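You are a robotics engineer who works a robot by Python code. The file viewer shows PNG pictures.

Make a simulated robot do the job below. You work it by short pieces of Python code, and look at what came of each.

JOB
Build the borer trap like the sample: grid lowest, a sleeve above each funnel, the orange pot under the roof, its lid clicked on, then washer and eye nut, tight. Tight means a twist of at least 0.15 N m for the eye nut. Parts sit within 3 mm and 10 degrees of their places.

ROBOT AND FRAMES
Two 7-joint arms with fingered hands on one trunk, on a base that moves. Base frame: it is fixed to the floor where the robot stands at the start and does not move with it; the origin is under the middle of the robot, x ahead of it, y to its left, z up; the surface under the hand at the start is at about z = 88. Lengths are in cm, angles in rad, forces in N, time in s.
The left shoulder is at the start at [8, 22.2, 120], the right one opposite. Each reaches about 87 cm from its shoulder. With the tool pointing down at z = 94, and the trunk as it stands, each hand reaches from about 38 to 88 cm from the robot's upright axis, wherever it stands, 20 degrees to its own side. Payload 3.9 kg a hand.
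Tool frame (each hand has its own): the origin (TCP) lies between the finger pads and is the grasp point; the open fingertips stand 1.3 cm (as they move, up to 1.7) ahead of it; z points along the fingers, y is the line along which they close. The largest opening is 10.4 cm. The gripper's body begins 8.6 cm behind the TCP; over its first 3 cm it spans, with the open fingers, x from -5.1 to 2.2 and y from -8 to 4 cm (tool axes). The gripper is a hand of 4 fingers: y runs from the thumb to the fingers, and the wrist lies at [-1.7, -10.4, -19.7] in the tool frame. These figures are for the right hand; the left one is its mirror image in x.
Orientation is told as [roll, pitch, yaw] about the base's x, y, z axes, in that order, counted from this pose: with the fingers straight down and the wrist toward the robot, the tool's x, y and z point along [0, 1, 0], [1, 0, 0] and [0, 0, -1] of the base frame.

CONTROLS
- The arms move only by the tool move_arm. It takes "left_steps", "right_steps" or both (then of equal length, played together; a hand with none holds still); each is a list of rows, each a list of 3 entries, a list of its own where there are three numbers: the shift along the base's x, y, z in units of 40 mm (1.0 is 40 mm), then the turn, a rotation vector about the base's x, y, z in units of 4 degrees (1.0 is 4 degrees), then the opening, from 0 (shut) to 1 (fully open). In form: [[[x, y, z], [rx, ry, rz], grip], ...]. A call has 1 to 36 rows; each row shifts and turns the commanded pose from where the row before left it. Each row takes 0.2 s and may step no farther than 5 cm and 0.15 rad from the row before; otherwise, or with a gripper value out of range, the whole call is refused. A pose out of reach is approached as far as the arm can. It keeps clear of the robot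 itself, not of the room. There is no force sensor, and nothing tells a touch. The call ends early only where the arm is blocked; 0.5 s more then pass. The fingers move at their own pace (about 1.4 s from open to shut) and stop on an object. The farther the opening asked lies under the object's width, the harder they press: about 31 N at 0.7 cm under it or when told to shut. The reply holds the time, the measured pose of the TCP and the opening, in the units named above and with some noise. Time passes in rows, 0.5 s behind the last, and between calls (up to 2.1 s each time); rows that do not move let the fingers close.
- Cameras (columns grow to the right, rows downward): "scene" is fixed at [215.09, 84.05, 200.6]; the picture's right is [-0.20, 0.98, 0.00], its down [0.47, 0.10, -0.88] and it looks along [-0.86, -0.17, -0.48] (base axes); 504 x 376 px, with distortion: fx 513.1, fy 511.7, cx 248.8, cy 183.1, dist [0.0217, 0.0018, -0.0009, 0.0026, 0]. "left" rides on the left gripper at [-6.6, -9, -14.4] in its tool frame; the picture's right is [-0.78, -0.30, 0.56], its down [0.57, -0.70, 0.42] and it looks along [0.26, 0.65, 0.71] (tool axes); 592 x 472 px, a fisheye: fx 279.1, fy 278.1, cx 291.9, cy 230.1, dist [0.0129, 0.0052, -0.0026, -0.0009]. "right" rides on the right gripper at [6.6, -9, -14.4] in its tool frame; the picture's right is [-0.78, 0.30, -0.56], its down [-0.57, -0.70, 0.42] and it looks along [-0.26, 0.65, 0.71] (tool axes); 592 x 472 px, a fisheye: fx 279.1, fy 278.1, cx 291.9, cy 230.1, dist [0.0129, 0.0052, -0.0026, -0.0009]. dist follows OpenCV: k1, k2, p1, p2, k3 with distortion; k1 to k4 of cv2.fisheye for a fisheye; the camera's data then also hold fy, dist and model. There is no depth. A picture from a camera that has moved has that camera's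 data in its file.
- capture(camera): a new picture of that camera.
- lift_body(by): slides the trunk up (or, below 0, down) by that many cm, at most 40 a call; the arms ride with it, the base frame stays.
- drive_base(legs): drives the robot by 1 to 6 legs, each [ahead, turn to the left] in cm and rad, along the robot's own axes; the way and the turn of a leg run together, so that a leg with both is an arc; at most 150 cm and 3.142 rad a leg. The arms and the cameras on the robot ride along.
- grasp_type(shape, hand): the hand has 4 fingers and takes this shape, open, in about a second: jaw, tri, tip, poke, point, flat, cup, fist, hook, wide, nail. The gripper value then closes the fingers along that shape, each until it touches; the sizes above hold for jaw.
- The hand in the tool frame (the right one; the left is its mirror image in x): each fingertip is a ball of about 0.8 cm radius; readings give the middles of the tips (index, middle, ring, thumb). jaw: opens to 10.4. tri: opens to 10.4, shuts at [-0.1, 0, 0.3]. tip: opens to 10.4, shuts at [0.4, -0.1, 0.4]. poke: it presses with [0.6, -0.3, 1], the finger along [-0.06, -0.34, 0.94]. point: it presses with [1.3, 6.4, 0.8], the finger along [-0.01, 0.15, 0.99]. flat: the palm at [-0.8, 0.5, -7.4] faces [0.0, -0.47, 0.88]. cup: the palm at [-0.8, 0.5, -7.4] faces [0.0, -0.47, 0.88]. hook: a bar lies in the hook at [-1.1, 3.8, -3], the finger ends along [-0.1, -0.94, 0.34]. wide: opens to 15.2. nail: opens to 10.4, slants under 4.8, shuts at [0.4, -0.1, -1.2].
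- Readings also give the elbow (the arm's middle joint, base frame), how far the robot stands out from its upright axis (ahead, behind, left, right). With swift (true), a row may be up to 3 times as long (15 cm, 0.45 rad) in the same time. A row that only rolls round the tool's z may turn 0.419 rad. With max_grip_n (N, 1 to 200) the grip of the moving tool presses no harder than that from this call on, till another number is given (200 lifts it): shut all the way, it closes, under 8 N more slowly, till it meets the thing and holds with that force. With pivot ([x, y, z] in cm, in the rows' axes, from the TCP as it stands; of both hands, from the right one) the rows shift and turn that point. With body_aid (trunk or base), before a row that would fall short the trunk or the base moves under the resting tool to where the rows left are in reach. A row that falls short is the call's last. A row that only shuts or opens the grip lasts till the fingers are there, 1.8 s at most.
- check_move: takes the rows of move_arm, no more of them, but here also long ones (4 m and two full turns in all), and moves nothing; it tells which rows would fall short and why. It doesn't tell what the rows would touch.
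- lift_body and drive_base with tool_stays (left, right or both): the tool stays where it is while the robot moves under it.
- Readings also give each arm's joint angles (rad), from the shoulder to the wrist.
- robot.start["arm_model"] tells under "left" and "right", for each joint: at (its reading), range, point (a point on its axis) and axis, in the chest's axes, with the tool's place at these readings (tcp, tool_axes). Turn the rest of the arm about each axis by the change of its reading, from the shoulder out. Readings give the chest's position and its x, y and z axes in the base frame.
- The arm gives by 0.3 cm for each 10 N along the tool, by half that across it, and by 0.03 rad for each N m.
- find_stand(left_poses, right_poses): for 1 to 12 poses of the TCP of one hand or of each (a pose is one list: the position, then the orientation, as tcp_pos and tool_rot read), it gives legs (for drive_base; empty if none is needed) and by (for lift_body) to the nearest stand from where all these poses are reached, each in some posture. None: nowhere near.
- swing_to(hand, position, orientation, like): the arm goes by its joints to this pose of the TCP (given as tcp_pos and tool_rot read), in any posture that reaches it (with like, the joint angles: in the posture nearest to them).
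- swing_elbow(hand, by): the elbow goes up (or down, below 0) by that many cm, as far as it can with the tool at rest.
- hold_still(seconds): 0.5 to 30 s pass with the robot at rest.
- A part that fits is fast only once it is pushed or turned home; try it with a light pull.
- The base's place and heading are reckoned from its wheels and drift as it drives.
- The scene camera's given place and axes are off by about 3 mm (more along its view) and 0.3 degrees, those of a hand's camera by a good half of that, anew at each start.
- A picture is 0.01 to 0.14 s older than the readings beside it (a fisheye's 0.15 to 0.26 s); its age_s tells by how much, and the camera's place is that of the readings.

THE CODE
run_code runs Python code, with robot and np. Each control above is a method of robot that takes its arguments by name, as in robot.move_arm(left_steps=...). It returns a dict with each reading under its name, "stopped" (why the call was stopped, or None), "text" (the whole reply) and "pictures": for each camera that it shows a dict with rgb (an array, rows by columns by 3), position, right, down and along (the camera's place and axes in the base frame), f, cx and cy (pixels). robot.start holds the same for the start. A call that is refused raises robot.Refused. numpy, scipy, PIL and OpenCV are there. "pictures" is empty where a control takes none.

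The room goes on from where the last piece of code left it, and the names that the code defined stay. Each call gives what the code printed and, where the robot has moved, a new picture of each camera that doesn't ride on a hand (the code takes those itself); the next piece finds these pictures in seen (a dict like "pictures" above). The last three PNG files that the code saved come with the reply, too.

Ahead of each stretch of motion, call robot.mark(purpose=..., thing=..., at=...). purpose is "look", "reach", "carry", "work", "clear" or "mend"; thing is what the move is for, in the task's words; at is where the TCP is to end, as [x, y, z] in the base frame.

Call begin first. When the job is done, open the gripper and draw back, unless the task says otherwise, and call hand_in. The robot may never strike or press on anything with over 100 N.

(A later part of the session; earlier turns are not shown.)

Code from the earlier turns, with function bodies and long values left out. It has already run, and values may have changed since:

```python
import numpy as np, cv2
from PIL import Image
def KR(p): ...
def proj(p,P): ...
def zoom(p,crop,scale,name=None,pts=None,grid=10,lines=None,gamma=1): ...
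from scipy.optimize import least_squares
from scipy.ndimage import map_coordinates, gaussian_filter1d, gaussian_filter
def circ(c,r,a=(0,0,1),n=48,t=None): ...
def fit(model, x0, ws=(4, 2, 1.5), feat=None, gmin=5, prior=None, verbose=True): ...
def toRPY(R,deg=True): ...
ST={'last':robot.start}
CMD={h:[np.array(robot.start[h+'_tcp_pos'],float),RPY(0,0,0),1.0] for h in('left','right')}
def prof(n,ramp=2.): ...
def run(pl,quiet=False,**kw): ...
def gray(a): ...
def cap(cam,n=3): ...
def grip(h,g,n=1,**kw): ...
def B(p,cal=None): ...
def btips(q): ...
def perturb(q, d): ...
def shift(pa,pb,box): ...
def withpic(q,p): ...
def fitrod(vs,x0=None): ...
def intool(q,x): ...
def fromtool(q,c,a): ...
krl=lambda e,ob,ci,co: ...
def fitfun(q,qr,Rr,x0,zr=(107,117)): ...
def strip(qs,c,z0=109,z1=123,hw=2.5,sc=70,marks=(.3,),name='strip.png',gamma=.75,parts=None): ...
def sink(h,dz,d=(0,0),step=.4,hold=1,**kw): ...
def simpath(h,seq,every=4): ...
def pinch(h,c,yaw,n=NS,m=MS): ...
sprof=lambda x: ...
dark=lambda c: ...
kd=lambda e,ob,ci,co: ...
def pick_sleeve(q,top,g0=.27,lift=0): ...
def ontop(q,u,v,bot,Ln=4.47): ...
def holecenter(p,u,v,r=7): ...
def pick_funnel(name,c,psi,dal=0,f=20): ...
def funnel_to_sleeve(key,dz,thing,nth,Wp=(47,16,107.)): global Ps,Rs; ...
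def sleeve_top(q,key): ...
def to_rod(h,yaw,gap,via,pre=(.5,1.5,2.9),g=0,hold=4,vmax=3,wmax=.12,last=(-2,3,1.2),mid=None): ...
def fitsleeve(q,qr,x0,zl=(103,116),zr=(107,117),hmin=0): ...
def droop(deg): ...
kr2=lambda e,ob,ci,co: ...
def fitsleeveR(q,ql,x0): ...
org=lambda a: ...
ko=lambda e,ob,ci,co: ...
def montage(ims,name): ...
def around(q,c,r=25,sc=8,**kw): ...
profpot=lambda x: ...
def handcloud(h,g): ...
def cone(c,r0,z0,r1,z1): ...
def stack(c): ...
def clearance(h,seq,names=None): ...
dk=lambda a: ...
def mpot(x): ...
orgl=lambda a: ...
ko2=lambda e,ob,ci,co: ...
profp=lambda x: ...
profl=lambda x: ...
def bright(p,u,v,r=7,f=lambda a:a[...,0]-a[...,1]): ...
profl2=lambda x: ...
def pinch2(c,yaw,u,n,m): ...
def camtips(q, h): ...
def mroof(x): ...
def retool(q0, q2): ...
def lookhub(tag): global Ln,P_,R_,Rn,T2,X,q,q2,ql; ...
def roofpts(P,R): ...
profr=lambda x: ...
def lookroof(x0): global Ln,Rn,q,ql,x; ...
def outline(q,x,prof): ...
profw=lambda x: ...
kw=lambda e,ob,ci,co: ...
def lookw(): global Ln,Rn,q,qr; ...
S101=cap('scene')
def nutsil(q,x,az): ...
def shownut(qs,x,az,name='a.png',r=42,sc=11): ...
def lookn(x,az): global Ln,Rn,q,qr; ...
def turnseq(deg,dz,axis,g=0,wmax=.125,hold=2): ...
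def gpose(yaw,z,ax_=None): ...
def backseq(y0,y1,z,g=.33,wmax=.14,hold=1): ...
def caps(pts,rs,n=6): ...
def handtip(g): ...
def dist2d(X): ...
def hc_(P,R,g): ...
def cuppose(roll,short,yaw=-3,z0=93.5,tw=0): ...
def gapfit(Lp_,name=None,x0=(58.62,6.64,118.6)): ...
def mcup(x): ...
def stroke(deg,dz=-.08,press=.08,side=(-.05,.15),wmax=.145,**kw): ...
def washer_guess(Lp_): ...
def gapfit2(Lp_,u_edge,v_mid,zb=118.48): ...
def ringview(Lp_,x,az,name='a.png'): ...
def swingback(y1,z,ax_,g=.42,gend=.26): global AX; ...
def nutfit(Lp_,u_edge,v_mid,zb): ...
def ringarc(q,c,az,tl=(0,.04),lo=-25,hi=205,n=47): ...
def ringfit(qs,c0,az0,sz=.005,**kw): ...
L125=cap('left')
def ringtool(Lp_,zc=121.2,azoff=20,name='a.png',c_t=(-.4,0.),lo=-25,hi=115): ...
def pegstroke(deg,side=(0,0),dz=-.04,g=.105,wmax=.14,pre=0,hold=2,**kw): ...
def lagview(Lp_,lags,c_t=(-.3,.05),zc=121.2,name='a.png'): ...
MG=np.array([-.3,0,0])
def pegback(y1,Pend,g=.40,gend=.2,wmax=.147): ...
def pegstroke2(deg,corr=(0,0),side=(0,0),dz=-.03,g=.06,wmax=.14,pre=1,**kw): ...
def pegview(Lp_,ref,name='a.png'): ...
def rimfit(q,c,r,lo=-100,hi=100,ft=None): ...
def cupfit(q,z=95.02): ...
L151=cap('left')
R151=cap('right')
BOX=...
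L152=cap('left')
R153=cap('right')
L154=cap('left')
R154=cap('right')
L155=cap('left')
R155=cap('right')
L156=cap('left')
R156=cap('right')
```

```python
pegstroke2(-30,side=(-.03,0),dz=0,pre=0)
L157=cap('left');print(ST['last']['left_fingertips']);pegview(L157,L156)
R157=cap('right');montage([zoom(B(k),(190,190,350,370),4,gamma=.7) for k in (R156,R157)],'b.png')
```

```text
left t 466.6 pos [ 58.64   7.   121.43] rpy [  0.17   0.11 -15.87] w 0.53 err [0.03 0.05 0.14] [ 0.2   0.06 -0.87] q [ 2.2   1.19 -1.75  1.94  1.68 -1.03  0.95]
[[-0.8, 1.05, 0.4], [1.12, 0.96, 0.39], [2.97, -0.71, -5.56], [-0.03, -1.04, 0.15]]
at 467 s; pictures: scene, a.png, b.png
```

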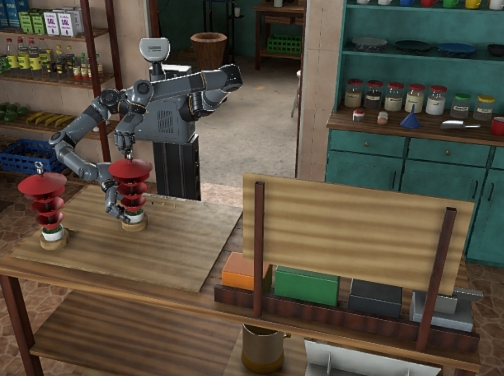

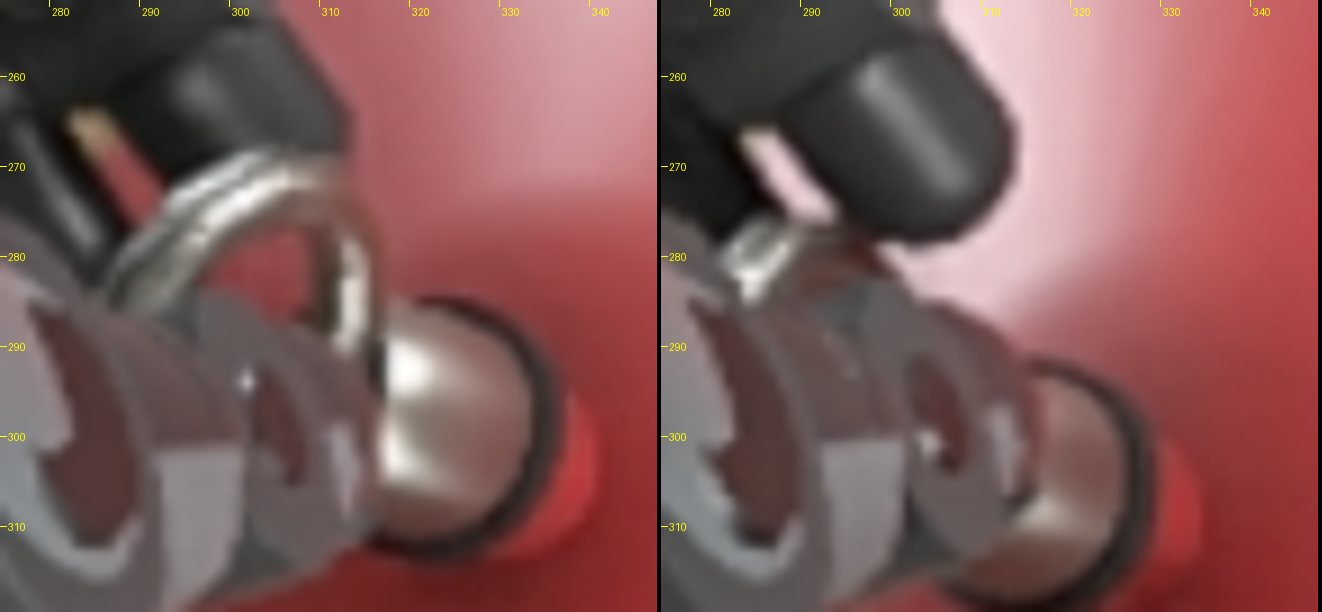

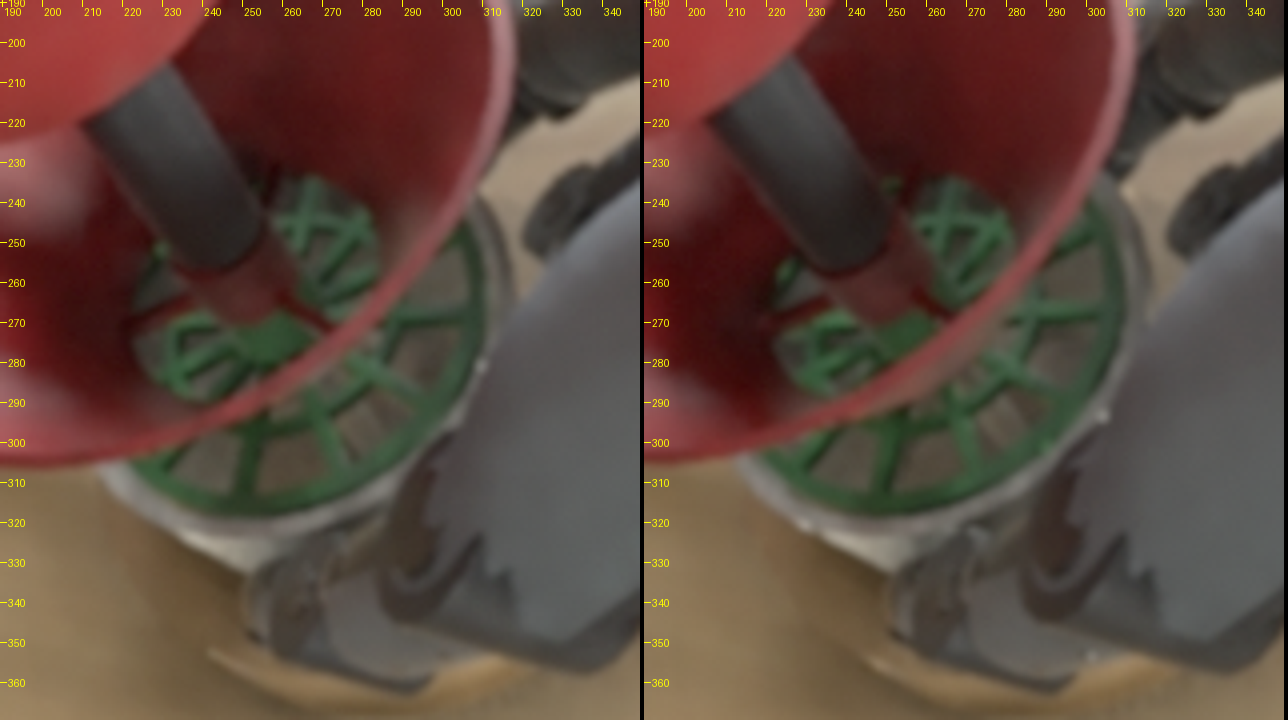

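```python
L157b=cap('left',8);q=B(L157b);T=btips(q)
yaw=toRPY(q['R'])[2]
def mk(c_t,l,zc=120.85):
    c0=q['P']+q['R']@np.array([c_t[0],c_t[1],0]);c0[2]=zc
    return ringarc(q,c0,yaw+l,lo=-70,hi=250,tl=(0,.02))+[circ(c0-[0,.06,2.92],.87)]
montage([zoom(q,(268,258,338,325),8,gamma=.6)]+[zoom(q,(268,258,338,325),8,gamma=.6,lines=mk((.44,-.08),l)) for l in (45,63)],'a.png')
def rotbetween(pa,pb,mask=None):
    qa=B(pa);ga=gray(pa['rgb']).astype(np.uint8);gb=gray(pb['rgb']).astype(np.uint8)
    return {k:shift(pa,pb,b).round(2) for k,b in dict(far1=(380,10,460,60),far2=(280,20,370,70),left=(20,140,90,210),label=(470,160,580,210),peg=(95,435,150,468)).items()}
for n in ('R152','R153','R154','R155','R156','R157'):print(n,rotbetween(R151,globals()[n]))
S157=cap('scene',16);print({k:shift(S101,S157,b).round(2) for k,b in BOX.items()})
around(B(S157),[58.7,7.2,121],16,22,gamma=.7,name='b.png')
```

```text
R152 {'far1': array([-0.46,  0.01]), 'far2': array([-0.57,  0.08]), 'left': array([-0.26,  0.31]), 'label': array([-0.56, -0.13]), 'peg': array([0.13, 0.02])}
R153 {'far1': array([-0.82, -0.2 ]), 'far2': array([-0.85,  0.  ]), 'left': array([-0.56,  0.45]), 'label': array([-0.78, -0.22]), 'peg': array([0.03, 0.09])}
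R154 {'far1': array([-0.28, -0.01]), 'far2': array([-0.34,  0.09]), 'left': array([-0.13,  0.28]), 'label': array([-0.31,  0.25]), 'peg': array([0.33, 0.02])}
R155 {'far1': array([-0.21, -0.  ]), 'far2': array([-0.22, -0.09]), 'left': array([-0.31,  0.03]), 'label': array([-0.28,  0.02]), 'peg': array([-0.39,  0.13])}
R156 {'far1': array([-0.85,  0.65]), 'far2': array([-0.71,  0.66]), 'left': array([-0.67,  0.69]), 'label': array([-0.68,  0.  ]), 'peg': array([-0.3 ,  0.57])}
R157 {'far1': array([-0.09,  0.91]), 'far2': array([-0.05,  0.94]), 'left': array([0.15, 0.58]), 'label': array([-0.1 ,  0.67]), 'peg': array([0.25, 0.36])}
{'fun2': array([1.33, 0.11]), 'fun1': array([1.35, 0.01]), 'cup': array([ 0.21, -0.02]), 'base': array([0.09, 0.23]), 'sample': array([ 0.14, -0.03])}
at 467 s; pictures: a.png, b.png
```

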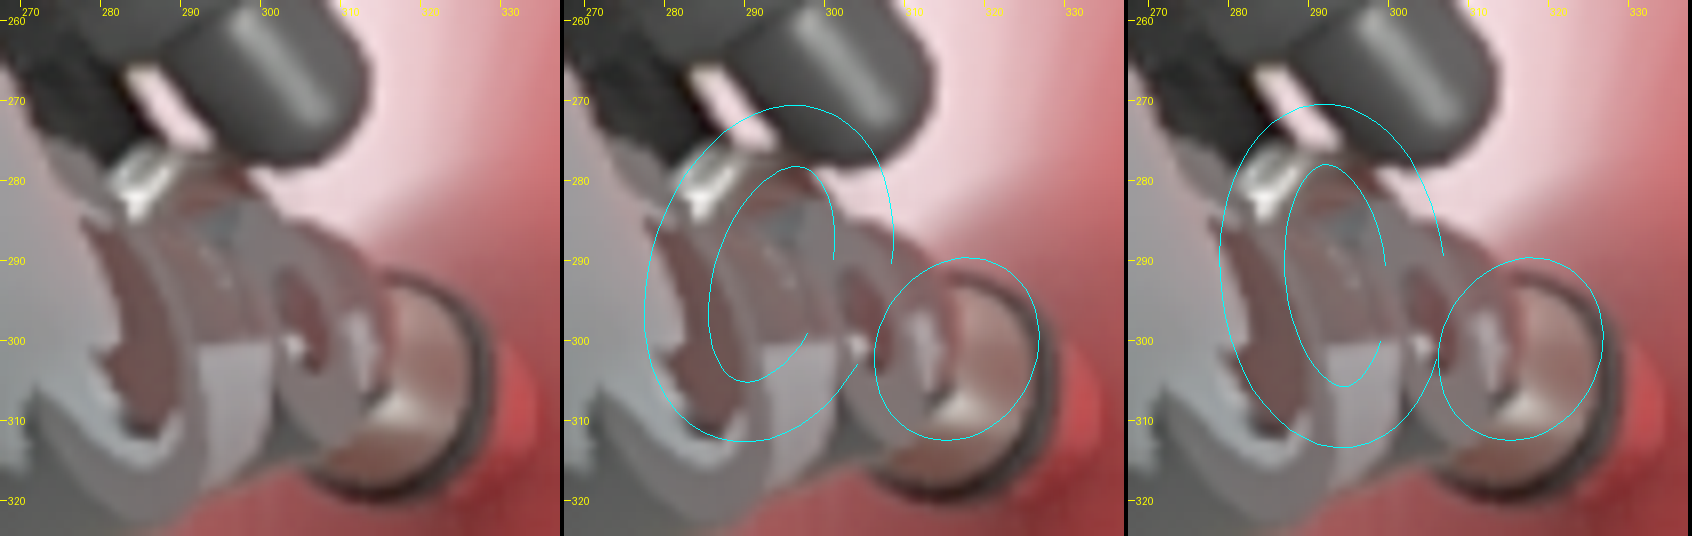

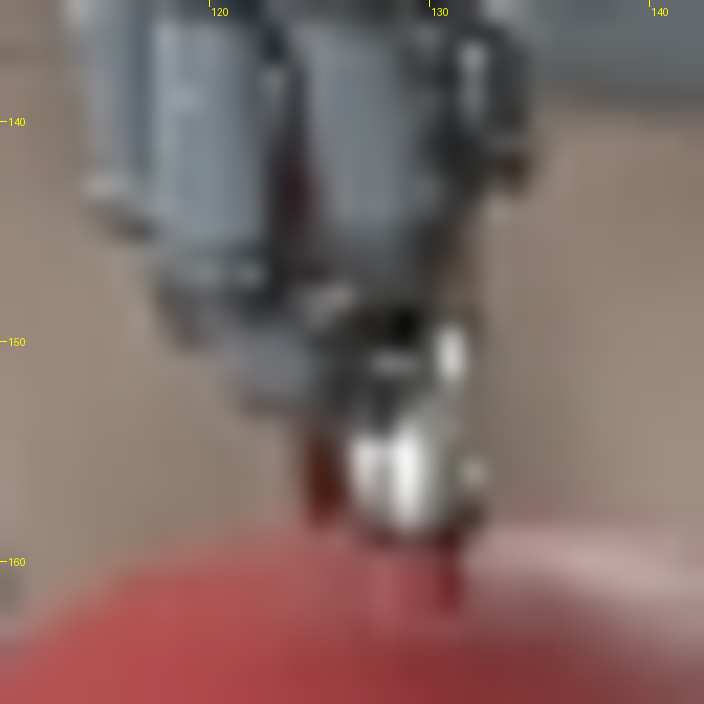

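```python
P,R,_=CMD['left'];yaw=toRPY(R)[2]
sq=turnseq(42,.12,P+R@MG,g=.4,wmax=.14,hold=0);n=len(sq);s=prof(n)[0]
sq=[(P,R,.4)]+[(p+np.array([-.03,.02,0])*s_,R_,.4 if s_<.7 else .24) for s_,(p,R_,_) in zip(s,sq)];sq+=[sq[-1]]
robot.mark(purpose='mend',thing='eye nut',at=[float(v) for v in sq[-1][0]])
run({'left':sq})
L158=cap('left');print(ST['last']['left_fingertips']);pegview(L158,L125)
R158=cap('right');print(rotbetween(R151,R158))
```

```text
left t 469.7 pos [ 58.6    7.06 121.56] rpy [-0.11  0.23 25.9 ] w 2.72 err [0.24 0.11 0.15] [-0.2   0.15 -1.1 ] q [ 2.33  0.98 -1.85  1.87  1.66 -1.38  1.7 ]
[[-0.93, 2.0, 0.37], [1.11, 2.04, 0.33], [2.99, -0.67, -5.43], [-0.03, -2.12, 0.27]]
{'far1': array([-0.17, -0.02]), 'far2': array([-0.11, -0.08]), 'left': array([-0.22, -0.03]), 'label': array([-0.19,  0.  ]), 'peg': array([-0.32,  0.04])}
at 470 s; pictures: scene, a.png
```

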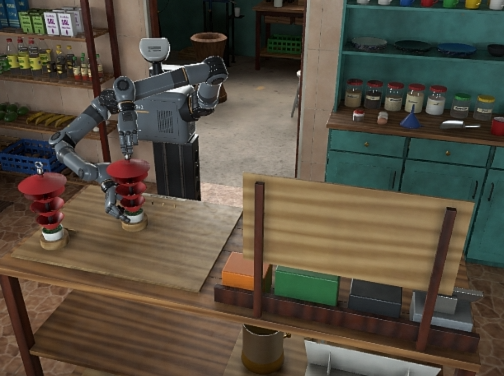

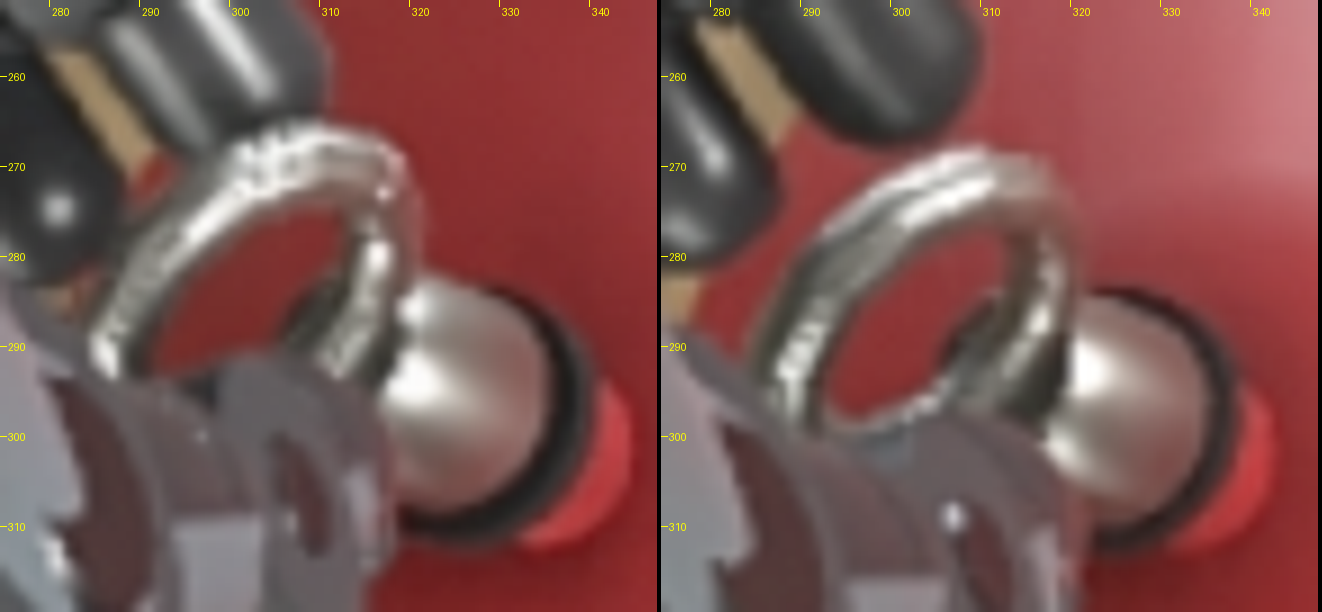

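```python
def ringfit2(Lp_,c_t,lag,zc=120.85,lo=-35,hi=150,name='a.png',ws=(2,1.3,1.)):
    q=B(Lp_);yaw=toRPY(q['R'])[2];c0=q['P']+q['R']@np.array([c_t[0],c_t[1],0]);c0[2]=zc
    ft=lambda a:200*(a[...,0]-a[...,1])/(a[...,0]+a[...,1]+10)
    model=lambda x:[(q,l,ft) for l in ringarc(q,np.r_[x[:2],zc],x[2],tl=(0,0),lo=lo,hi=hi,n=40)]
    x=fit(model,np.r_[c0[:2],yaw+lag],ws=ws,gmin=4)
    t=q['R'].T@(np.r_[x[:2],zc]-q['P']);print('ring',x,'tool',t,'lag',round(x[2]-yaw,1))
    im=zoom(q,(275,252,348,320),9,gamma=.8,lines=[m[1] for m in model(x)])
    if name:montage([im,zoom(q,(275,252,348,320),9,gamma=.8)],name)
    return x,im
L158b=cap('left',8)
x158,i1=ringfit2(L158b,(-.35,-.05),24)
x155,i2=ringfit2(L155,(-.2,.2),22,hi=110)
x151,i3=ringfit2(L151,(-.35,0),38,hi=120)
montage([i1,i2,i3],'a.png')
```

```text
n 72 med res 0.49
ring [58.51  6.76 48.03] tool [-0.27 -0.14  0.67] lag 22.1
   n 45 med res 0.21
ring [58.48  6.85 81.12] tool [-0.21  0.06  0.58] lag 21.7
   n 65 med res 0.23
ring [58.58  6.87 38.77] tool [-0.37 -0.06  0.63] lag 32.5
at 470 s; pictures: a.png
```

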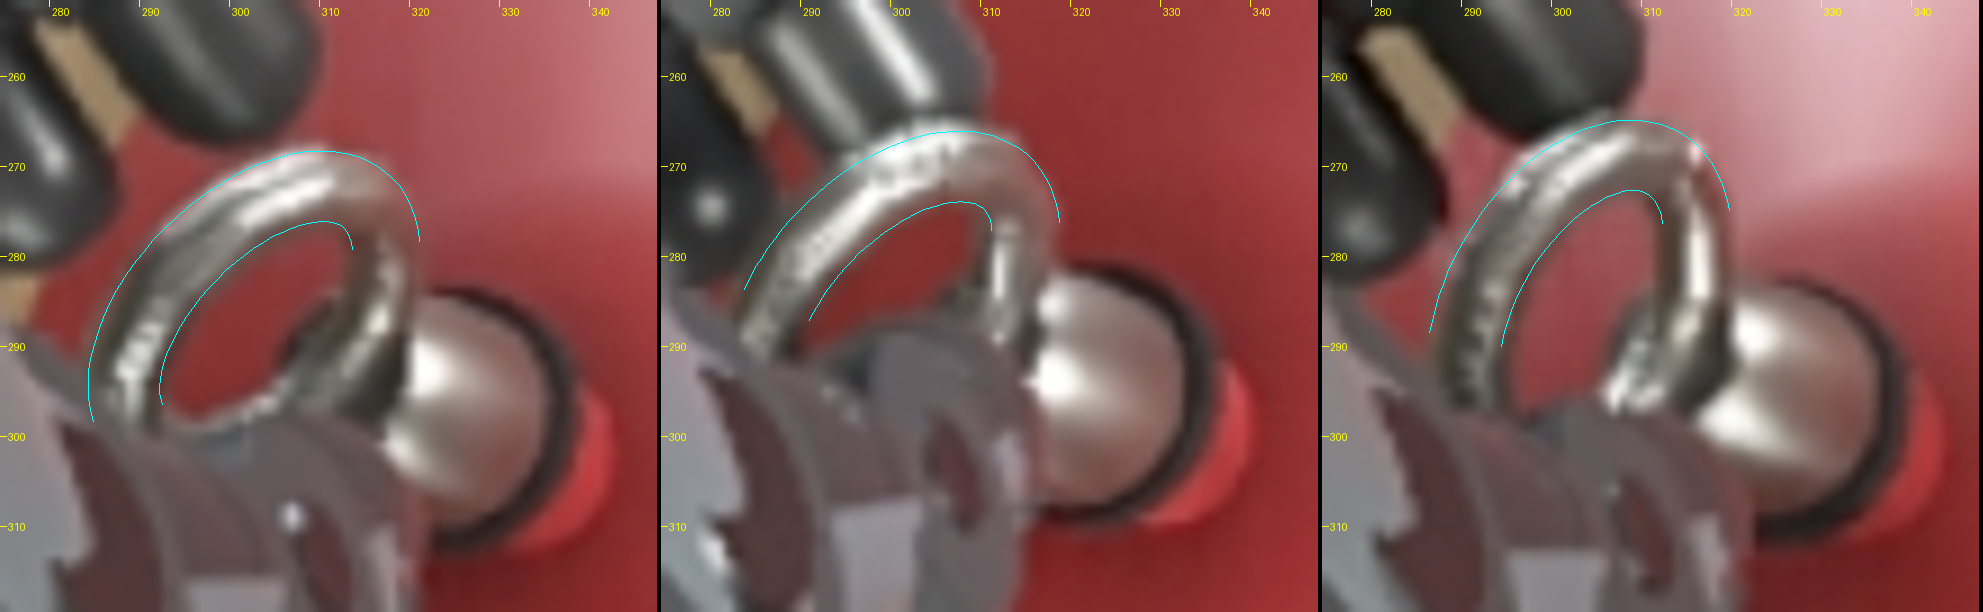

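```python
MG=np.array([-.4,0,0])
P,R,_=CMD['left'];P1=P+[-.2,.06,0]
robot.mark(purpose='work',thing='eye nut',at=[float(v) for v in P1])
run({'left':[(P1,R,.1),(P1,R,0)]},max_grip_n=20)
L159=cap('left');R159=cap('right');print(ST['last']['left_fingertips']);pegview(L159,L158b)
print(rotbetween(R158,R159))
```

```text
left t 471.2 pos [ 58.44   7.13 121.62] rpy [-0.17  0.23 26.36] w 0.32 err [0.28 0.12 0.21] [-0.26  0.13 -0.64] q [ 2.33  0.98 -1.85  1.87  1.67 -1.39  1.71]
[[-0.77, 0.9, 0.55], [1.11, 0.73, 0.36], [2.99, -0.67, -5.43], [0.03, -1.46, 0.25]]
{'far1': array([-0.13,  0.02]), 'far2': array([-0.09, -0.02]), 'left': array([-0.14,  0.08]), 'label': array([-0.08, -0.03]), 'peg': array([ 0.02, -0.03])}
at 471 s; pictures: scene, a.png
```

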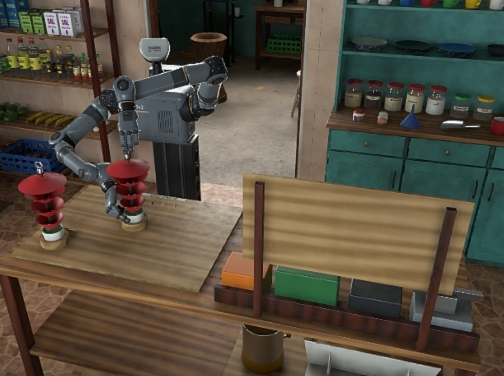

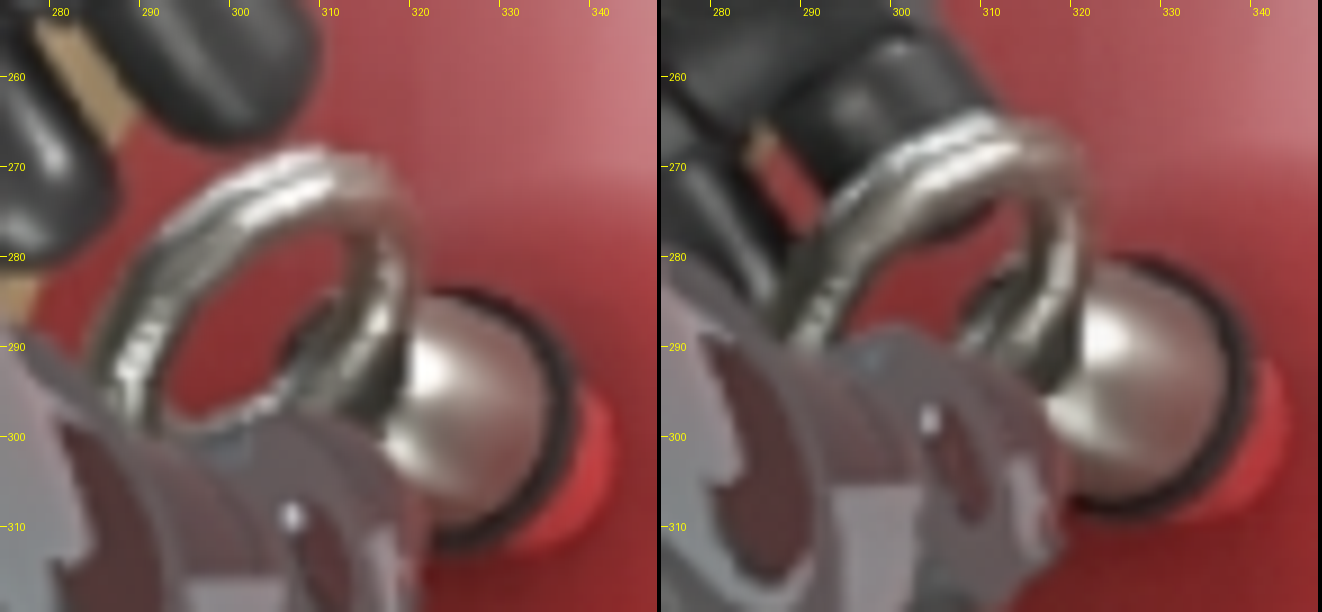

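```python
def twist(deg,wmax=.1):
    P,R,_=CMD['left'];sq=turnseq(deg,0,P+R@MG,g=0,wmax=wmax,hold=0)
    robot.mark(purpose='work',thing='eye nut',at=[float(v) for v in sq[-1][0]])
    return run({'left':sq})
twist(-16)
R160=cap('right',1);L160=cap('left');print(ST['last']['left_fingertips']);pegview(L160,L159)
print(rotbetween(R158,R160))
R160b=cap('right');print(rotbetween(R158,R160b))
montage([zoom(B(k),(190,190,350,370),4,gamma=.7) for k in (R158,R160b)],'b.png')
```

```text
left t 473.1 pos [ 58.37   7.25 121.53] rpy [ 0.34 -0.06 10.77] w 0.17 err [0.1  0.21 0.12] [ 0.35  0.01 -0.23] q [ 2.29  1.08 -1.82  1.94  1.61 -1.26  1.46]
[[-0.75, 0.41, 0.31], [1.08, 0.28, 0.19], [2.97, -0.5, -6.44], [-0.19, -0.72, 0.04]]
{'far1': array([-1.12,  0.42]), 'far2': array([-0.95,  0.68]), 'left': array([-0.59,  1.25]), 'label': array([-0.66, -0.05]), 'peg': array([0.44, 0.96])}
{'far1': array([-1.11,  0.41]), 'far2': array([-0.95,  0.64]), 'left': array([-0.59,  1.25]), 'label': array([-0.66, -0.06]), 'peg': array([0.43, 0.96])}
at 473 s; pictures: scene, a.png, b.png
```

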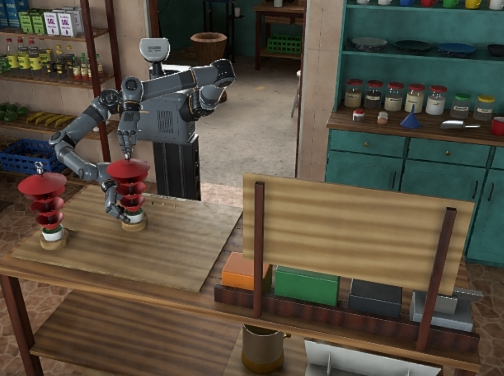

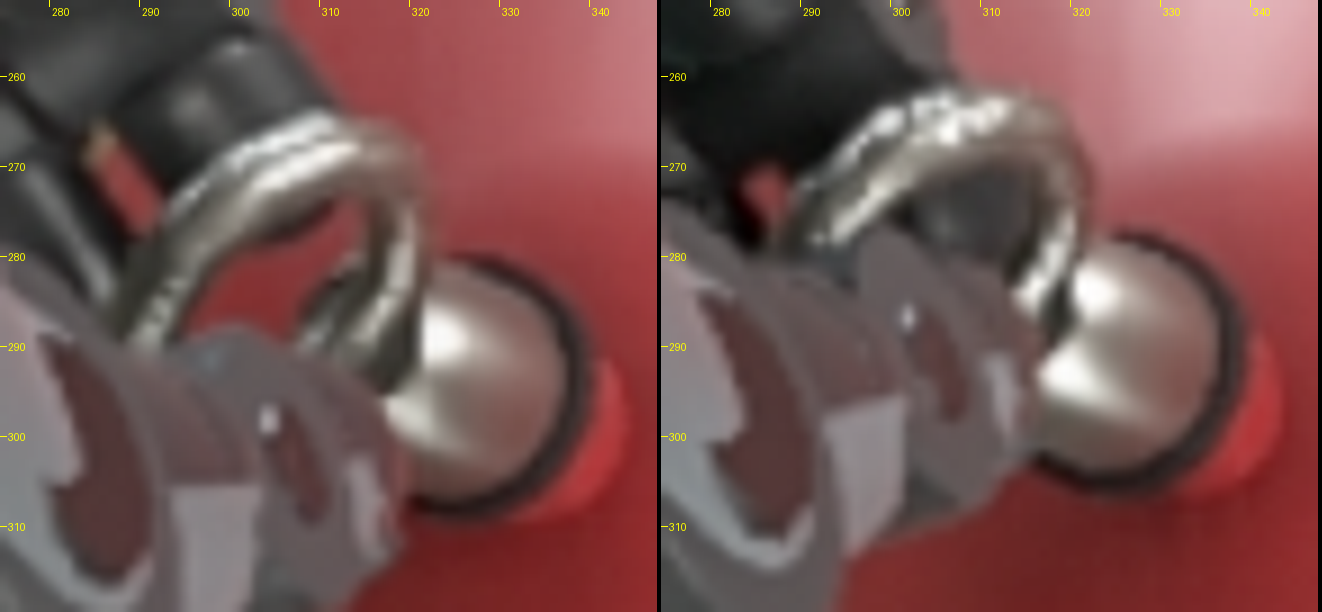

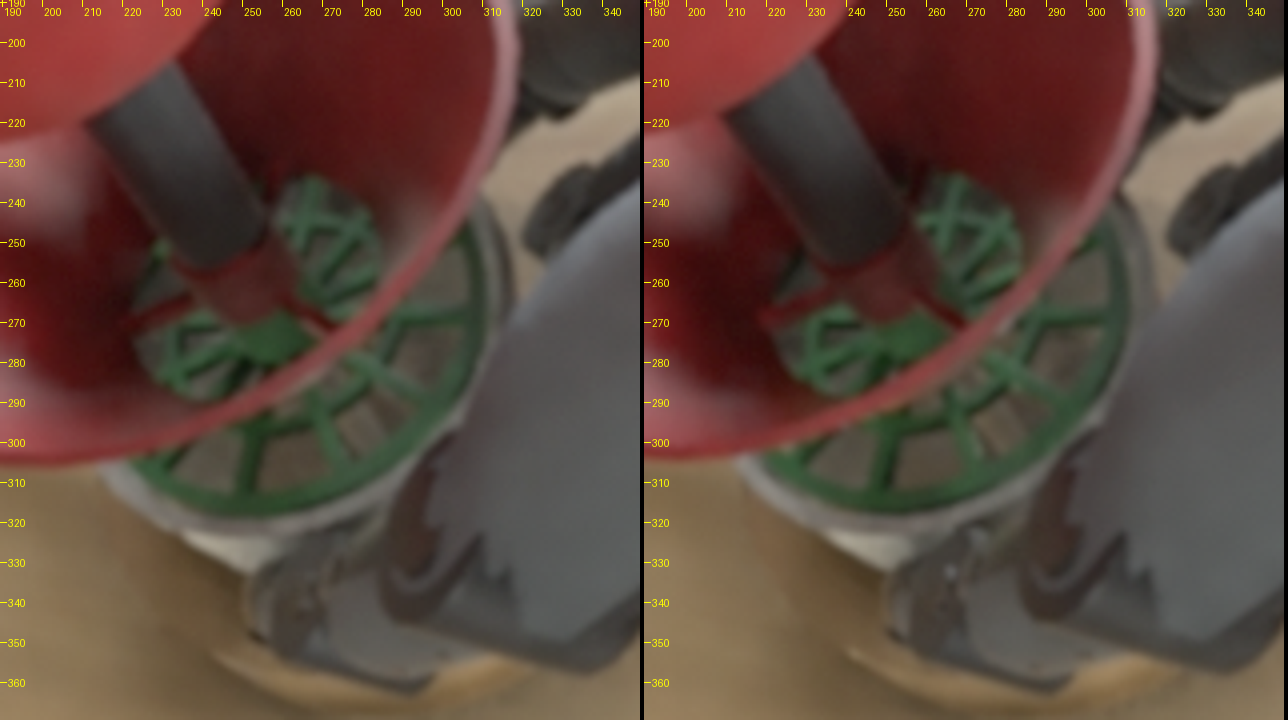

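```python
def yield6(pa,pb,mask,verbose=True,far=180.):
    q=B(pa);a=gaussian_filter(gray(pa['rgb']).astype(float),1.);b=gaussian_filter(gray(pb['rgb']).astype(float),1.)
    a=np.log(a+10);b=np.log(b+10);a=a-gaussian_filter(a,6);b=b-gaussian_filter(b,6)
    gy,gx=np.gradient(a);m=mask&(np.hypot(gx,gy)>.004);V,U=np.where(m)
    if len(U)>14000:i=np.random.RandomState(0).choice(len(U),14000,replace=False);U,V=U[i],V[i]
    x=(U-q['cx'])/q['f'];y=(V-q['cy'])/q['fy'];td=np.hypot(x,y)+1e-9;t=td.copy();k=q['dist']
    for _ in range(15):t=td/(1+k[0]*t**2+k[1]*t**4+k[2]*t**6+k[3]*t**8)
    D=np.stack([np.sin(t)*x/td,np.sin(t)*y/td,np.cos(t)],1)@KR(q)[1];o=q['position']
    s=np.where(D[:,2]<-.02,(89-o[2])/np.minimum(D[:,2],-.02),1e4);X=o+D*s[:,None]
    on=(X[:,0]>32)&(X[:,0]<103)&(X[:,1]>-35)&(X[:,1]<140);s=np.where(on,s,far);X=o+D*s[:,None]
    A=a[V,U];bb=__import__('scipy.ndimage',fromlist=['x']).spline_filter(b,3)
    def res(d):
        u=proj(perturb(q,d),X);return map_coordinates(bb,[u[:,1],u[:,0]],order=3,prefilter=False)-A
    r=least_squares(res,np.zeros(6)+1e-3,loss='cauchy',f_scale=.01,diff_step=None,x_scale=.05)
    d=r.x;w=np.radians(d[3:]);tcp=d[:3]+np.cross(w,q['P']-o)
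    if verbose:print('turn deg',d[3:].round(3),'tcp shift',tcp.round(3),'| Nm',(w/.03).round(3),'n',len(U))
    return d,tcp
MR=np.zeros((472,592),np.uint8)
cv2.fillPoly(MR,[np.array([(290,8),(425,8),(425,100),(455,100),(455,160),(400,160),(340,150),(320,140),(300,90)]),np.array([(15,290),(90,300),(130,330),(200,345),(240,390),(380,390),(430,460),(110,460),(30,370)]),np.array([(470,165),(585,165),(585,205),(470,205)])],1)
MR=MR>0
im=R158['rgb'].copy();im[~MR]//=3;Image.fromarray(im).save('a.png')
for n in ('R151','R152','R153','R154','R155','R156','R157','R159','R160b'):
    print(n,end=' ');yield6(R158,globals()[n],MR)
```

```text
R151 turn deg [ 0.02 -0.01  0.02] tcp shift [-0.01  0.02  0.01] | Nm [ 0.01 -0.    0.01] n 14000
R152 turn deg [ 0.02  0.01 -0.06] tcp shift [-0.03 -0.01  0.03] | Nm [ 0.01  0.   -0.04] n 14000
R153 turn deg [-0.    0.04 -0.11] tcp shift [-0.01 -0.02  0.03] | Nm [-0.    0.03 -0.06] n 14000
R154 turn deg [ 0.01  0.01 -0.02] tcp shift [-0.01  0.01  0.05] | Nm [ 0.    0.01 -0.01] n 14000
R155 turn deg [-0.   -0.01 -0.01] tcp shift [ 0.01 -0.01 -0.01] | Nm [-0.   -0.   -0.01] n 14000
R156 turn deg [ 0.   -0.14 -0.17] tcp shift [0.01 0.01 0.01] | Nm [ 0.   -0.08 -0.1 ] n 14000
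R157 turn deg [ 0.04 -0.18 -0.03] tcp shift [0.   0.04 0.07] | Nm [ 0.02 -0.11 -0.02] n 14000
R159 turn deg [ 0.   -0.   -0.02] tcp shift [ 0.01 -0.01 -0.  ] | Nm [ 0.   -0.   -0.01] n 14000
R160b turn deg [ 0.05 -0.08 -0.24] tcp shift [ 0.04 -0.01  0.04] | Nm [ 0.03 -0.05 -0.14] n 14000
at 473 s; pictures: a.png
```

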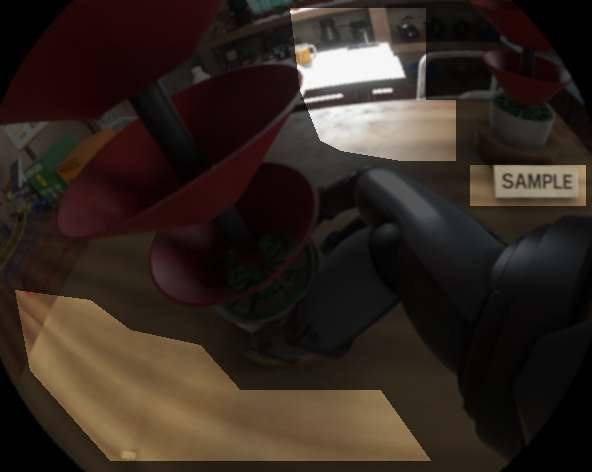

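```python
twist(-12)
R161=cap('right');L161=cap('left');print(ST['last']['left_fingertips']);pegview(L161,L160)
yield6(R158,R161,MR)
montage([zoom(B(k),(190,190,350,370),4,gamma=.7) for k in (R160b,R161)],'b.png')
```

```text
left t 474.6 pos [ 58.42   7.23 121.68] rpy [ 0.11  0.17 -1.49] w 0.04 err [0.07 0.18 0.27] [ 0.12  0.17 -0.49] q [ 2.26  1.14 -1.8   1.96  1.63 -1.15  1.24]
[[-0.7, 0.61, 0.52], [1.11, -0.6, -0.29], [2.98, -0.43, -6.37], [-0.43, 0.15, -0.1]]
turn deg [ 0.04  0.24 -0.03] tcp shift [ 0.01 -0.04  0.03] | Nm [ 0.02  0.14 -0.02] n 14000
at 475 s; pictures: scene, a.png, b.png
```

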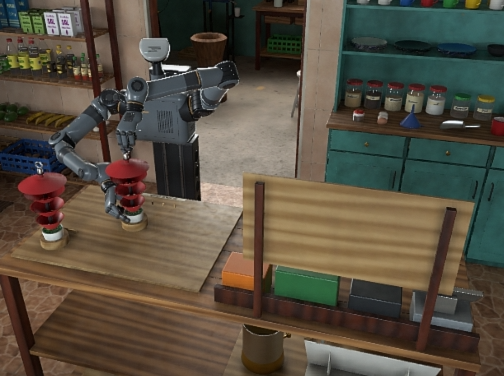

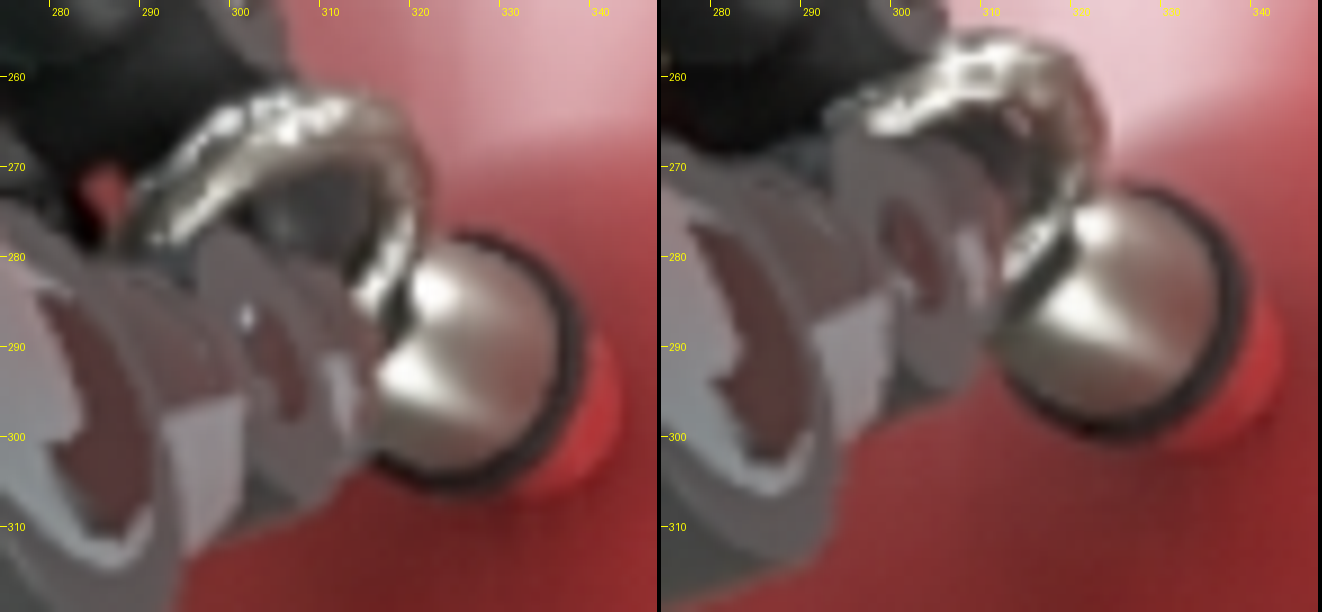

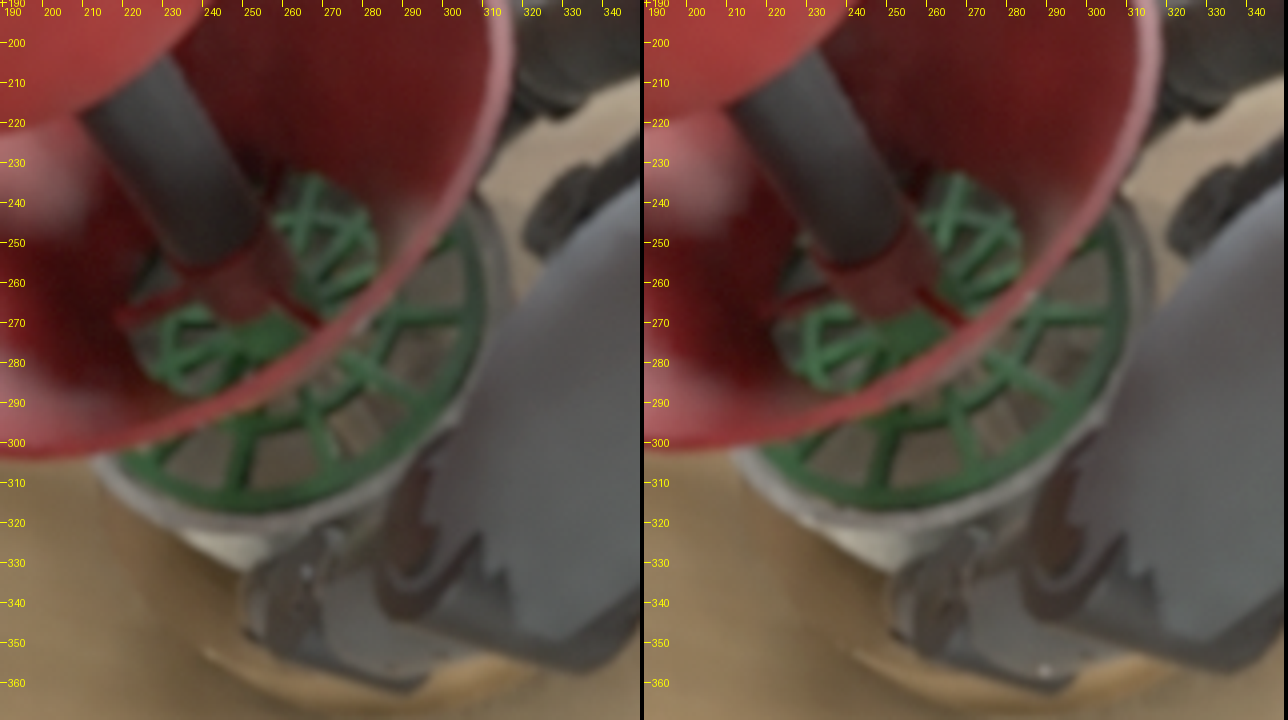

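```python
P,R,_=CMD['left'];robot.mark(purpose='mend',thing='eye nut',at=[float(v) for v in P])
grip('left',.24)
L162=cap('left',6);R162=cap('right');print(ST['last']['left_fingertips']);pegview(L162,L161)
yield6(R158,R162,MR)
montage([zoom(B(k),(190,190,350,370),4,gamma=.7) for k in (R158,R162)],'b.png')
```

```text
left t 476.7 pos [ 58.42   7.22 121.71] rpy [ 0.    0.17 -1.49] w 2.54 err [0.07 0.17 0.3 ] [ 0.    0.17 -0.49] q [ 2.26  1.14 -1.8   1.96  1.63 -1.15  1.24]
[[-0.95, 2.14, 0.35], [1.14, 1.99, 0.38], [3.1, -0.68, -5.48], [-0.01, -2.13, 0.25]]
turn deg [-0.01  0.01 -0.01] tcp shift [ 0.01 -0.02 -0.02] | Nm [-0.01  0.   -0.  ] n 14000
at 477 s; pictures: scene, a.png, b.png
```

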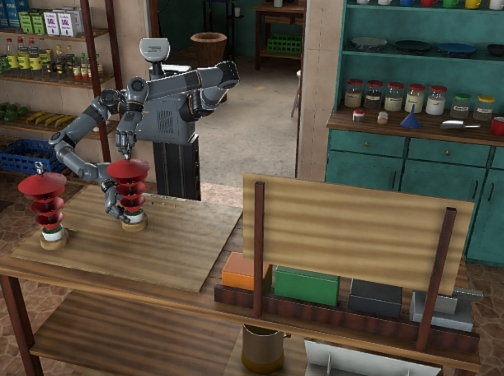

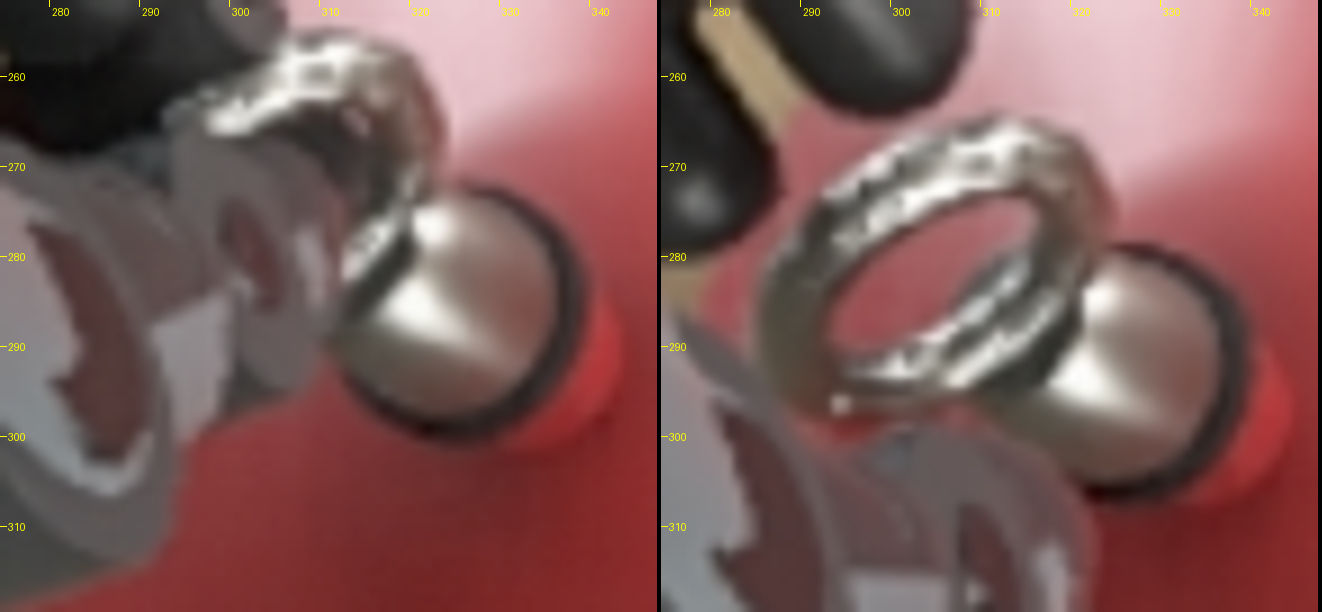

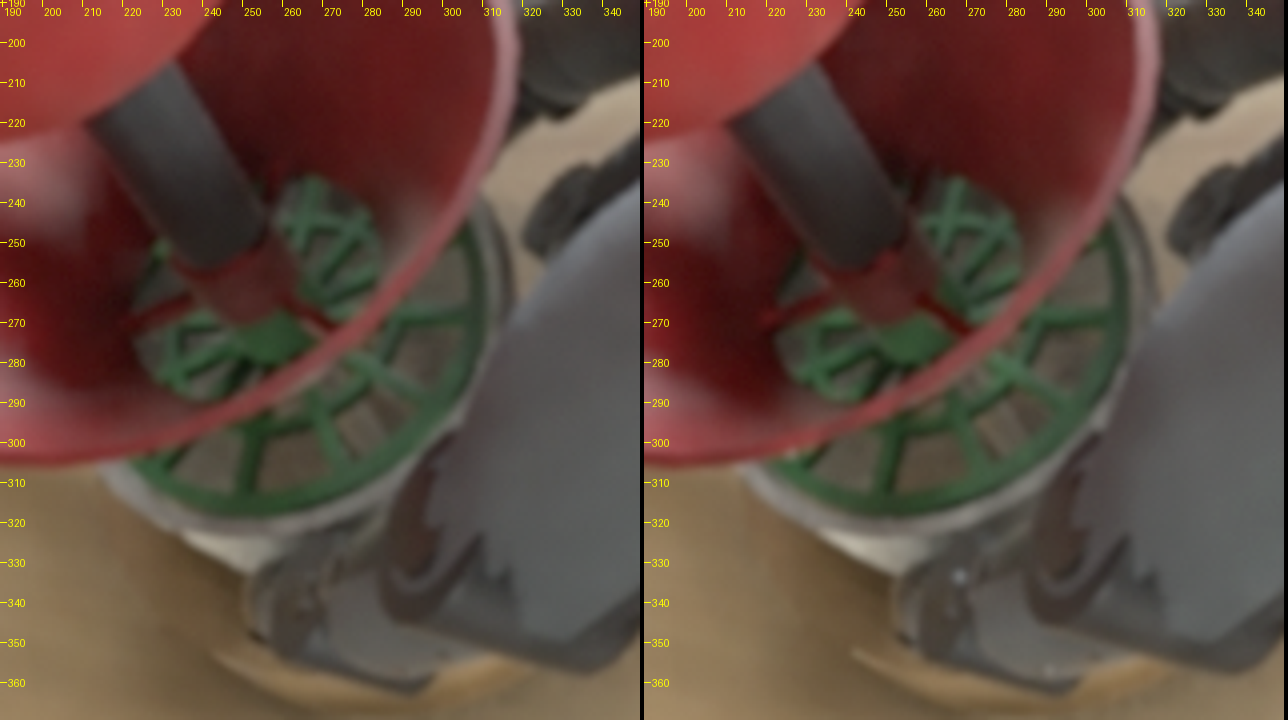

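```python
x162,i1=ringfit2(L162,(-.5,.1),10,lo=-30,hi=190,zc=120.85)
print({k:shift(R158,R162,b).round(2) for k,b in dict(gridb=(235,298,290,318),gridr=(285,258,312,290),gridl=(222,268,245,290),gridt=(258,232,285,262)).items()})
```

```text
n 72 med res 0.29
ring [58.68  6.74  7.4 ] tool [-0.45  0.26  0.83] lag 8.9
{'gridb': array([-0.89, -0.2 ]), 'gridr': array([-0.24,  0.11]), 'gridl': array([-1.08, -0.01]), 'gridt': array([-0.07,  0.13])}
at 477 s; pictures: a.png
```

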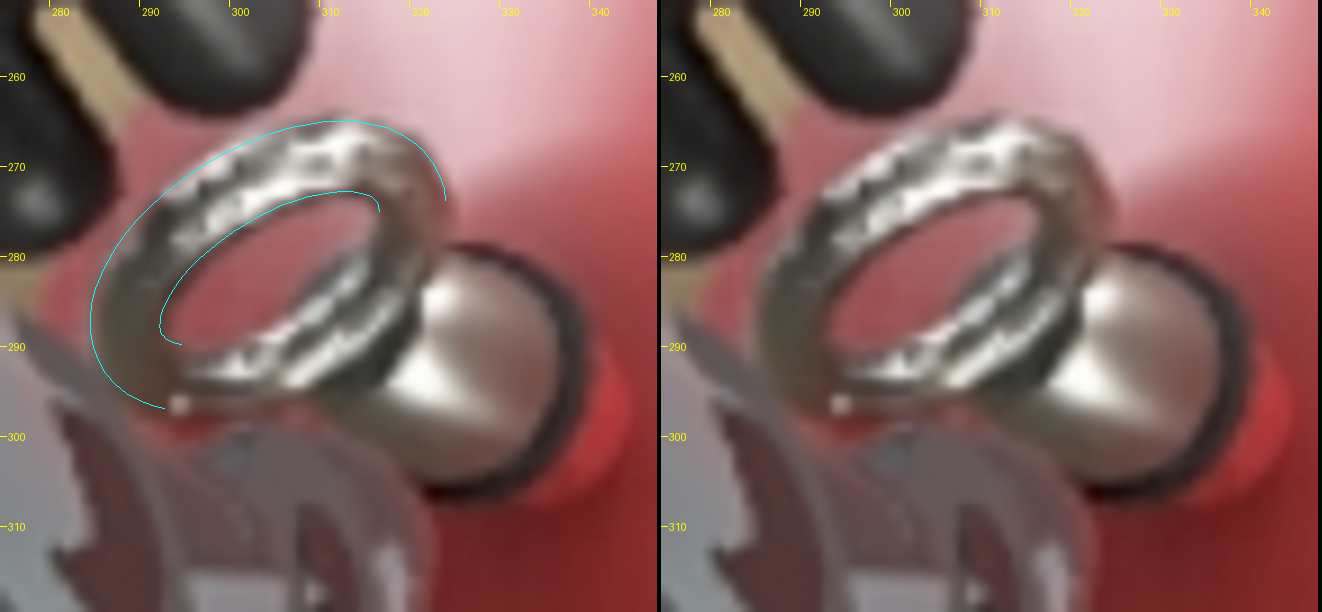

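```python
sv=list(CMD['left']);P,R,_=sv;P1=P+[.18,-.05,0];CMD['left']=[P1,R,.1]
sq=turnseq(-20,0,P1+R@MG,g=.12,wmax=.13,hold=0);CMD['left']=sv
sq=sq[:-1]+[(sq[-1][0],sq[-1][1],.05),(sq[-1][0],sq[-1][1],0)]
robot.mark(purpose='work',thing='eye nut',at=[float(v) for v in sq[-1][0]])
run({'left':sq},max_grip_n=32)
R163=cap('right',2);L163=cap('left',2);print(ST['last']['left_fingertips']);pegview(L163,L160)
yield6(R158,R163,MR)
```

```text
left t 479.3 pos [ 58.69   7.03 121.54] rpy [  0.29  -0.11 -21.6 ] w 0.66 err [0.02 0.06 0.13] [ 0.23 -0.21 -0.6 ] q [ 2.19  1.21 -1.74  1.94  1.73 -1.    0.82]
[[-0.78, 0.86, 0.19], [1.15, 0.48, 0.14], [2.95, -0.39, -6.43], [-0.25, -0.41, 0.04]]
turn deg [ 0.03 -0.09 -0.19] tcp shift [ 0.03 -0.01  0.02] | Nm [ 0.01 -0.05 -0.11] n 14000
at 479 s; pictures: scene, a.png
```

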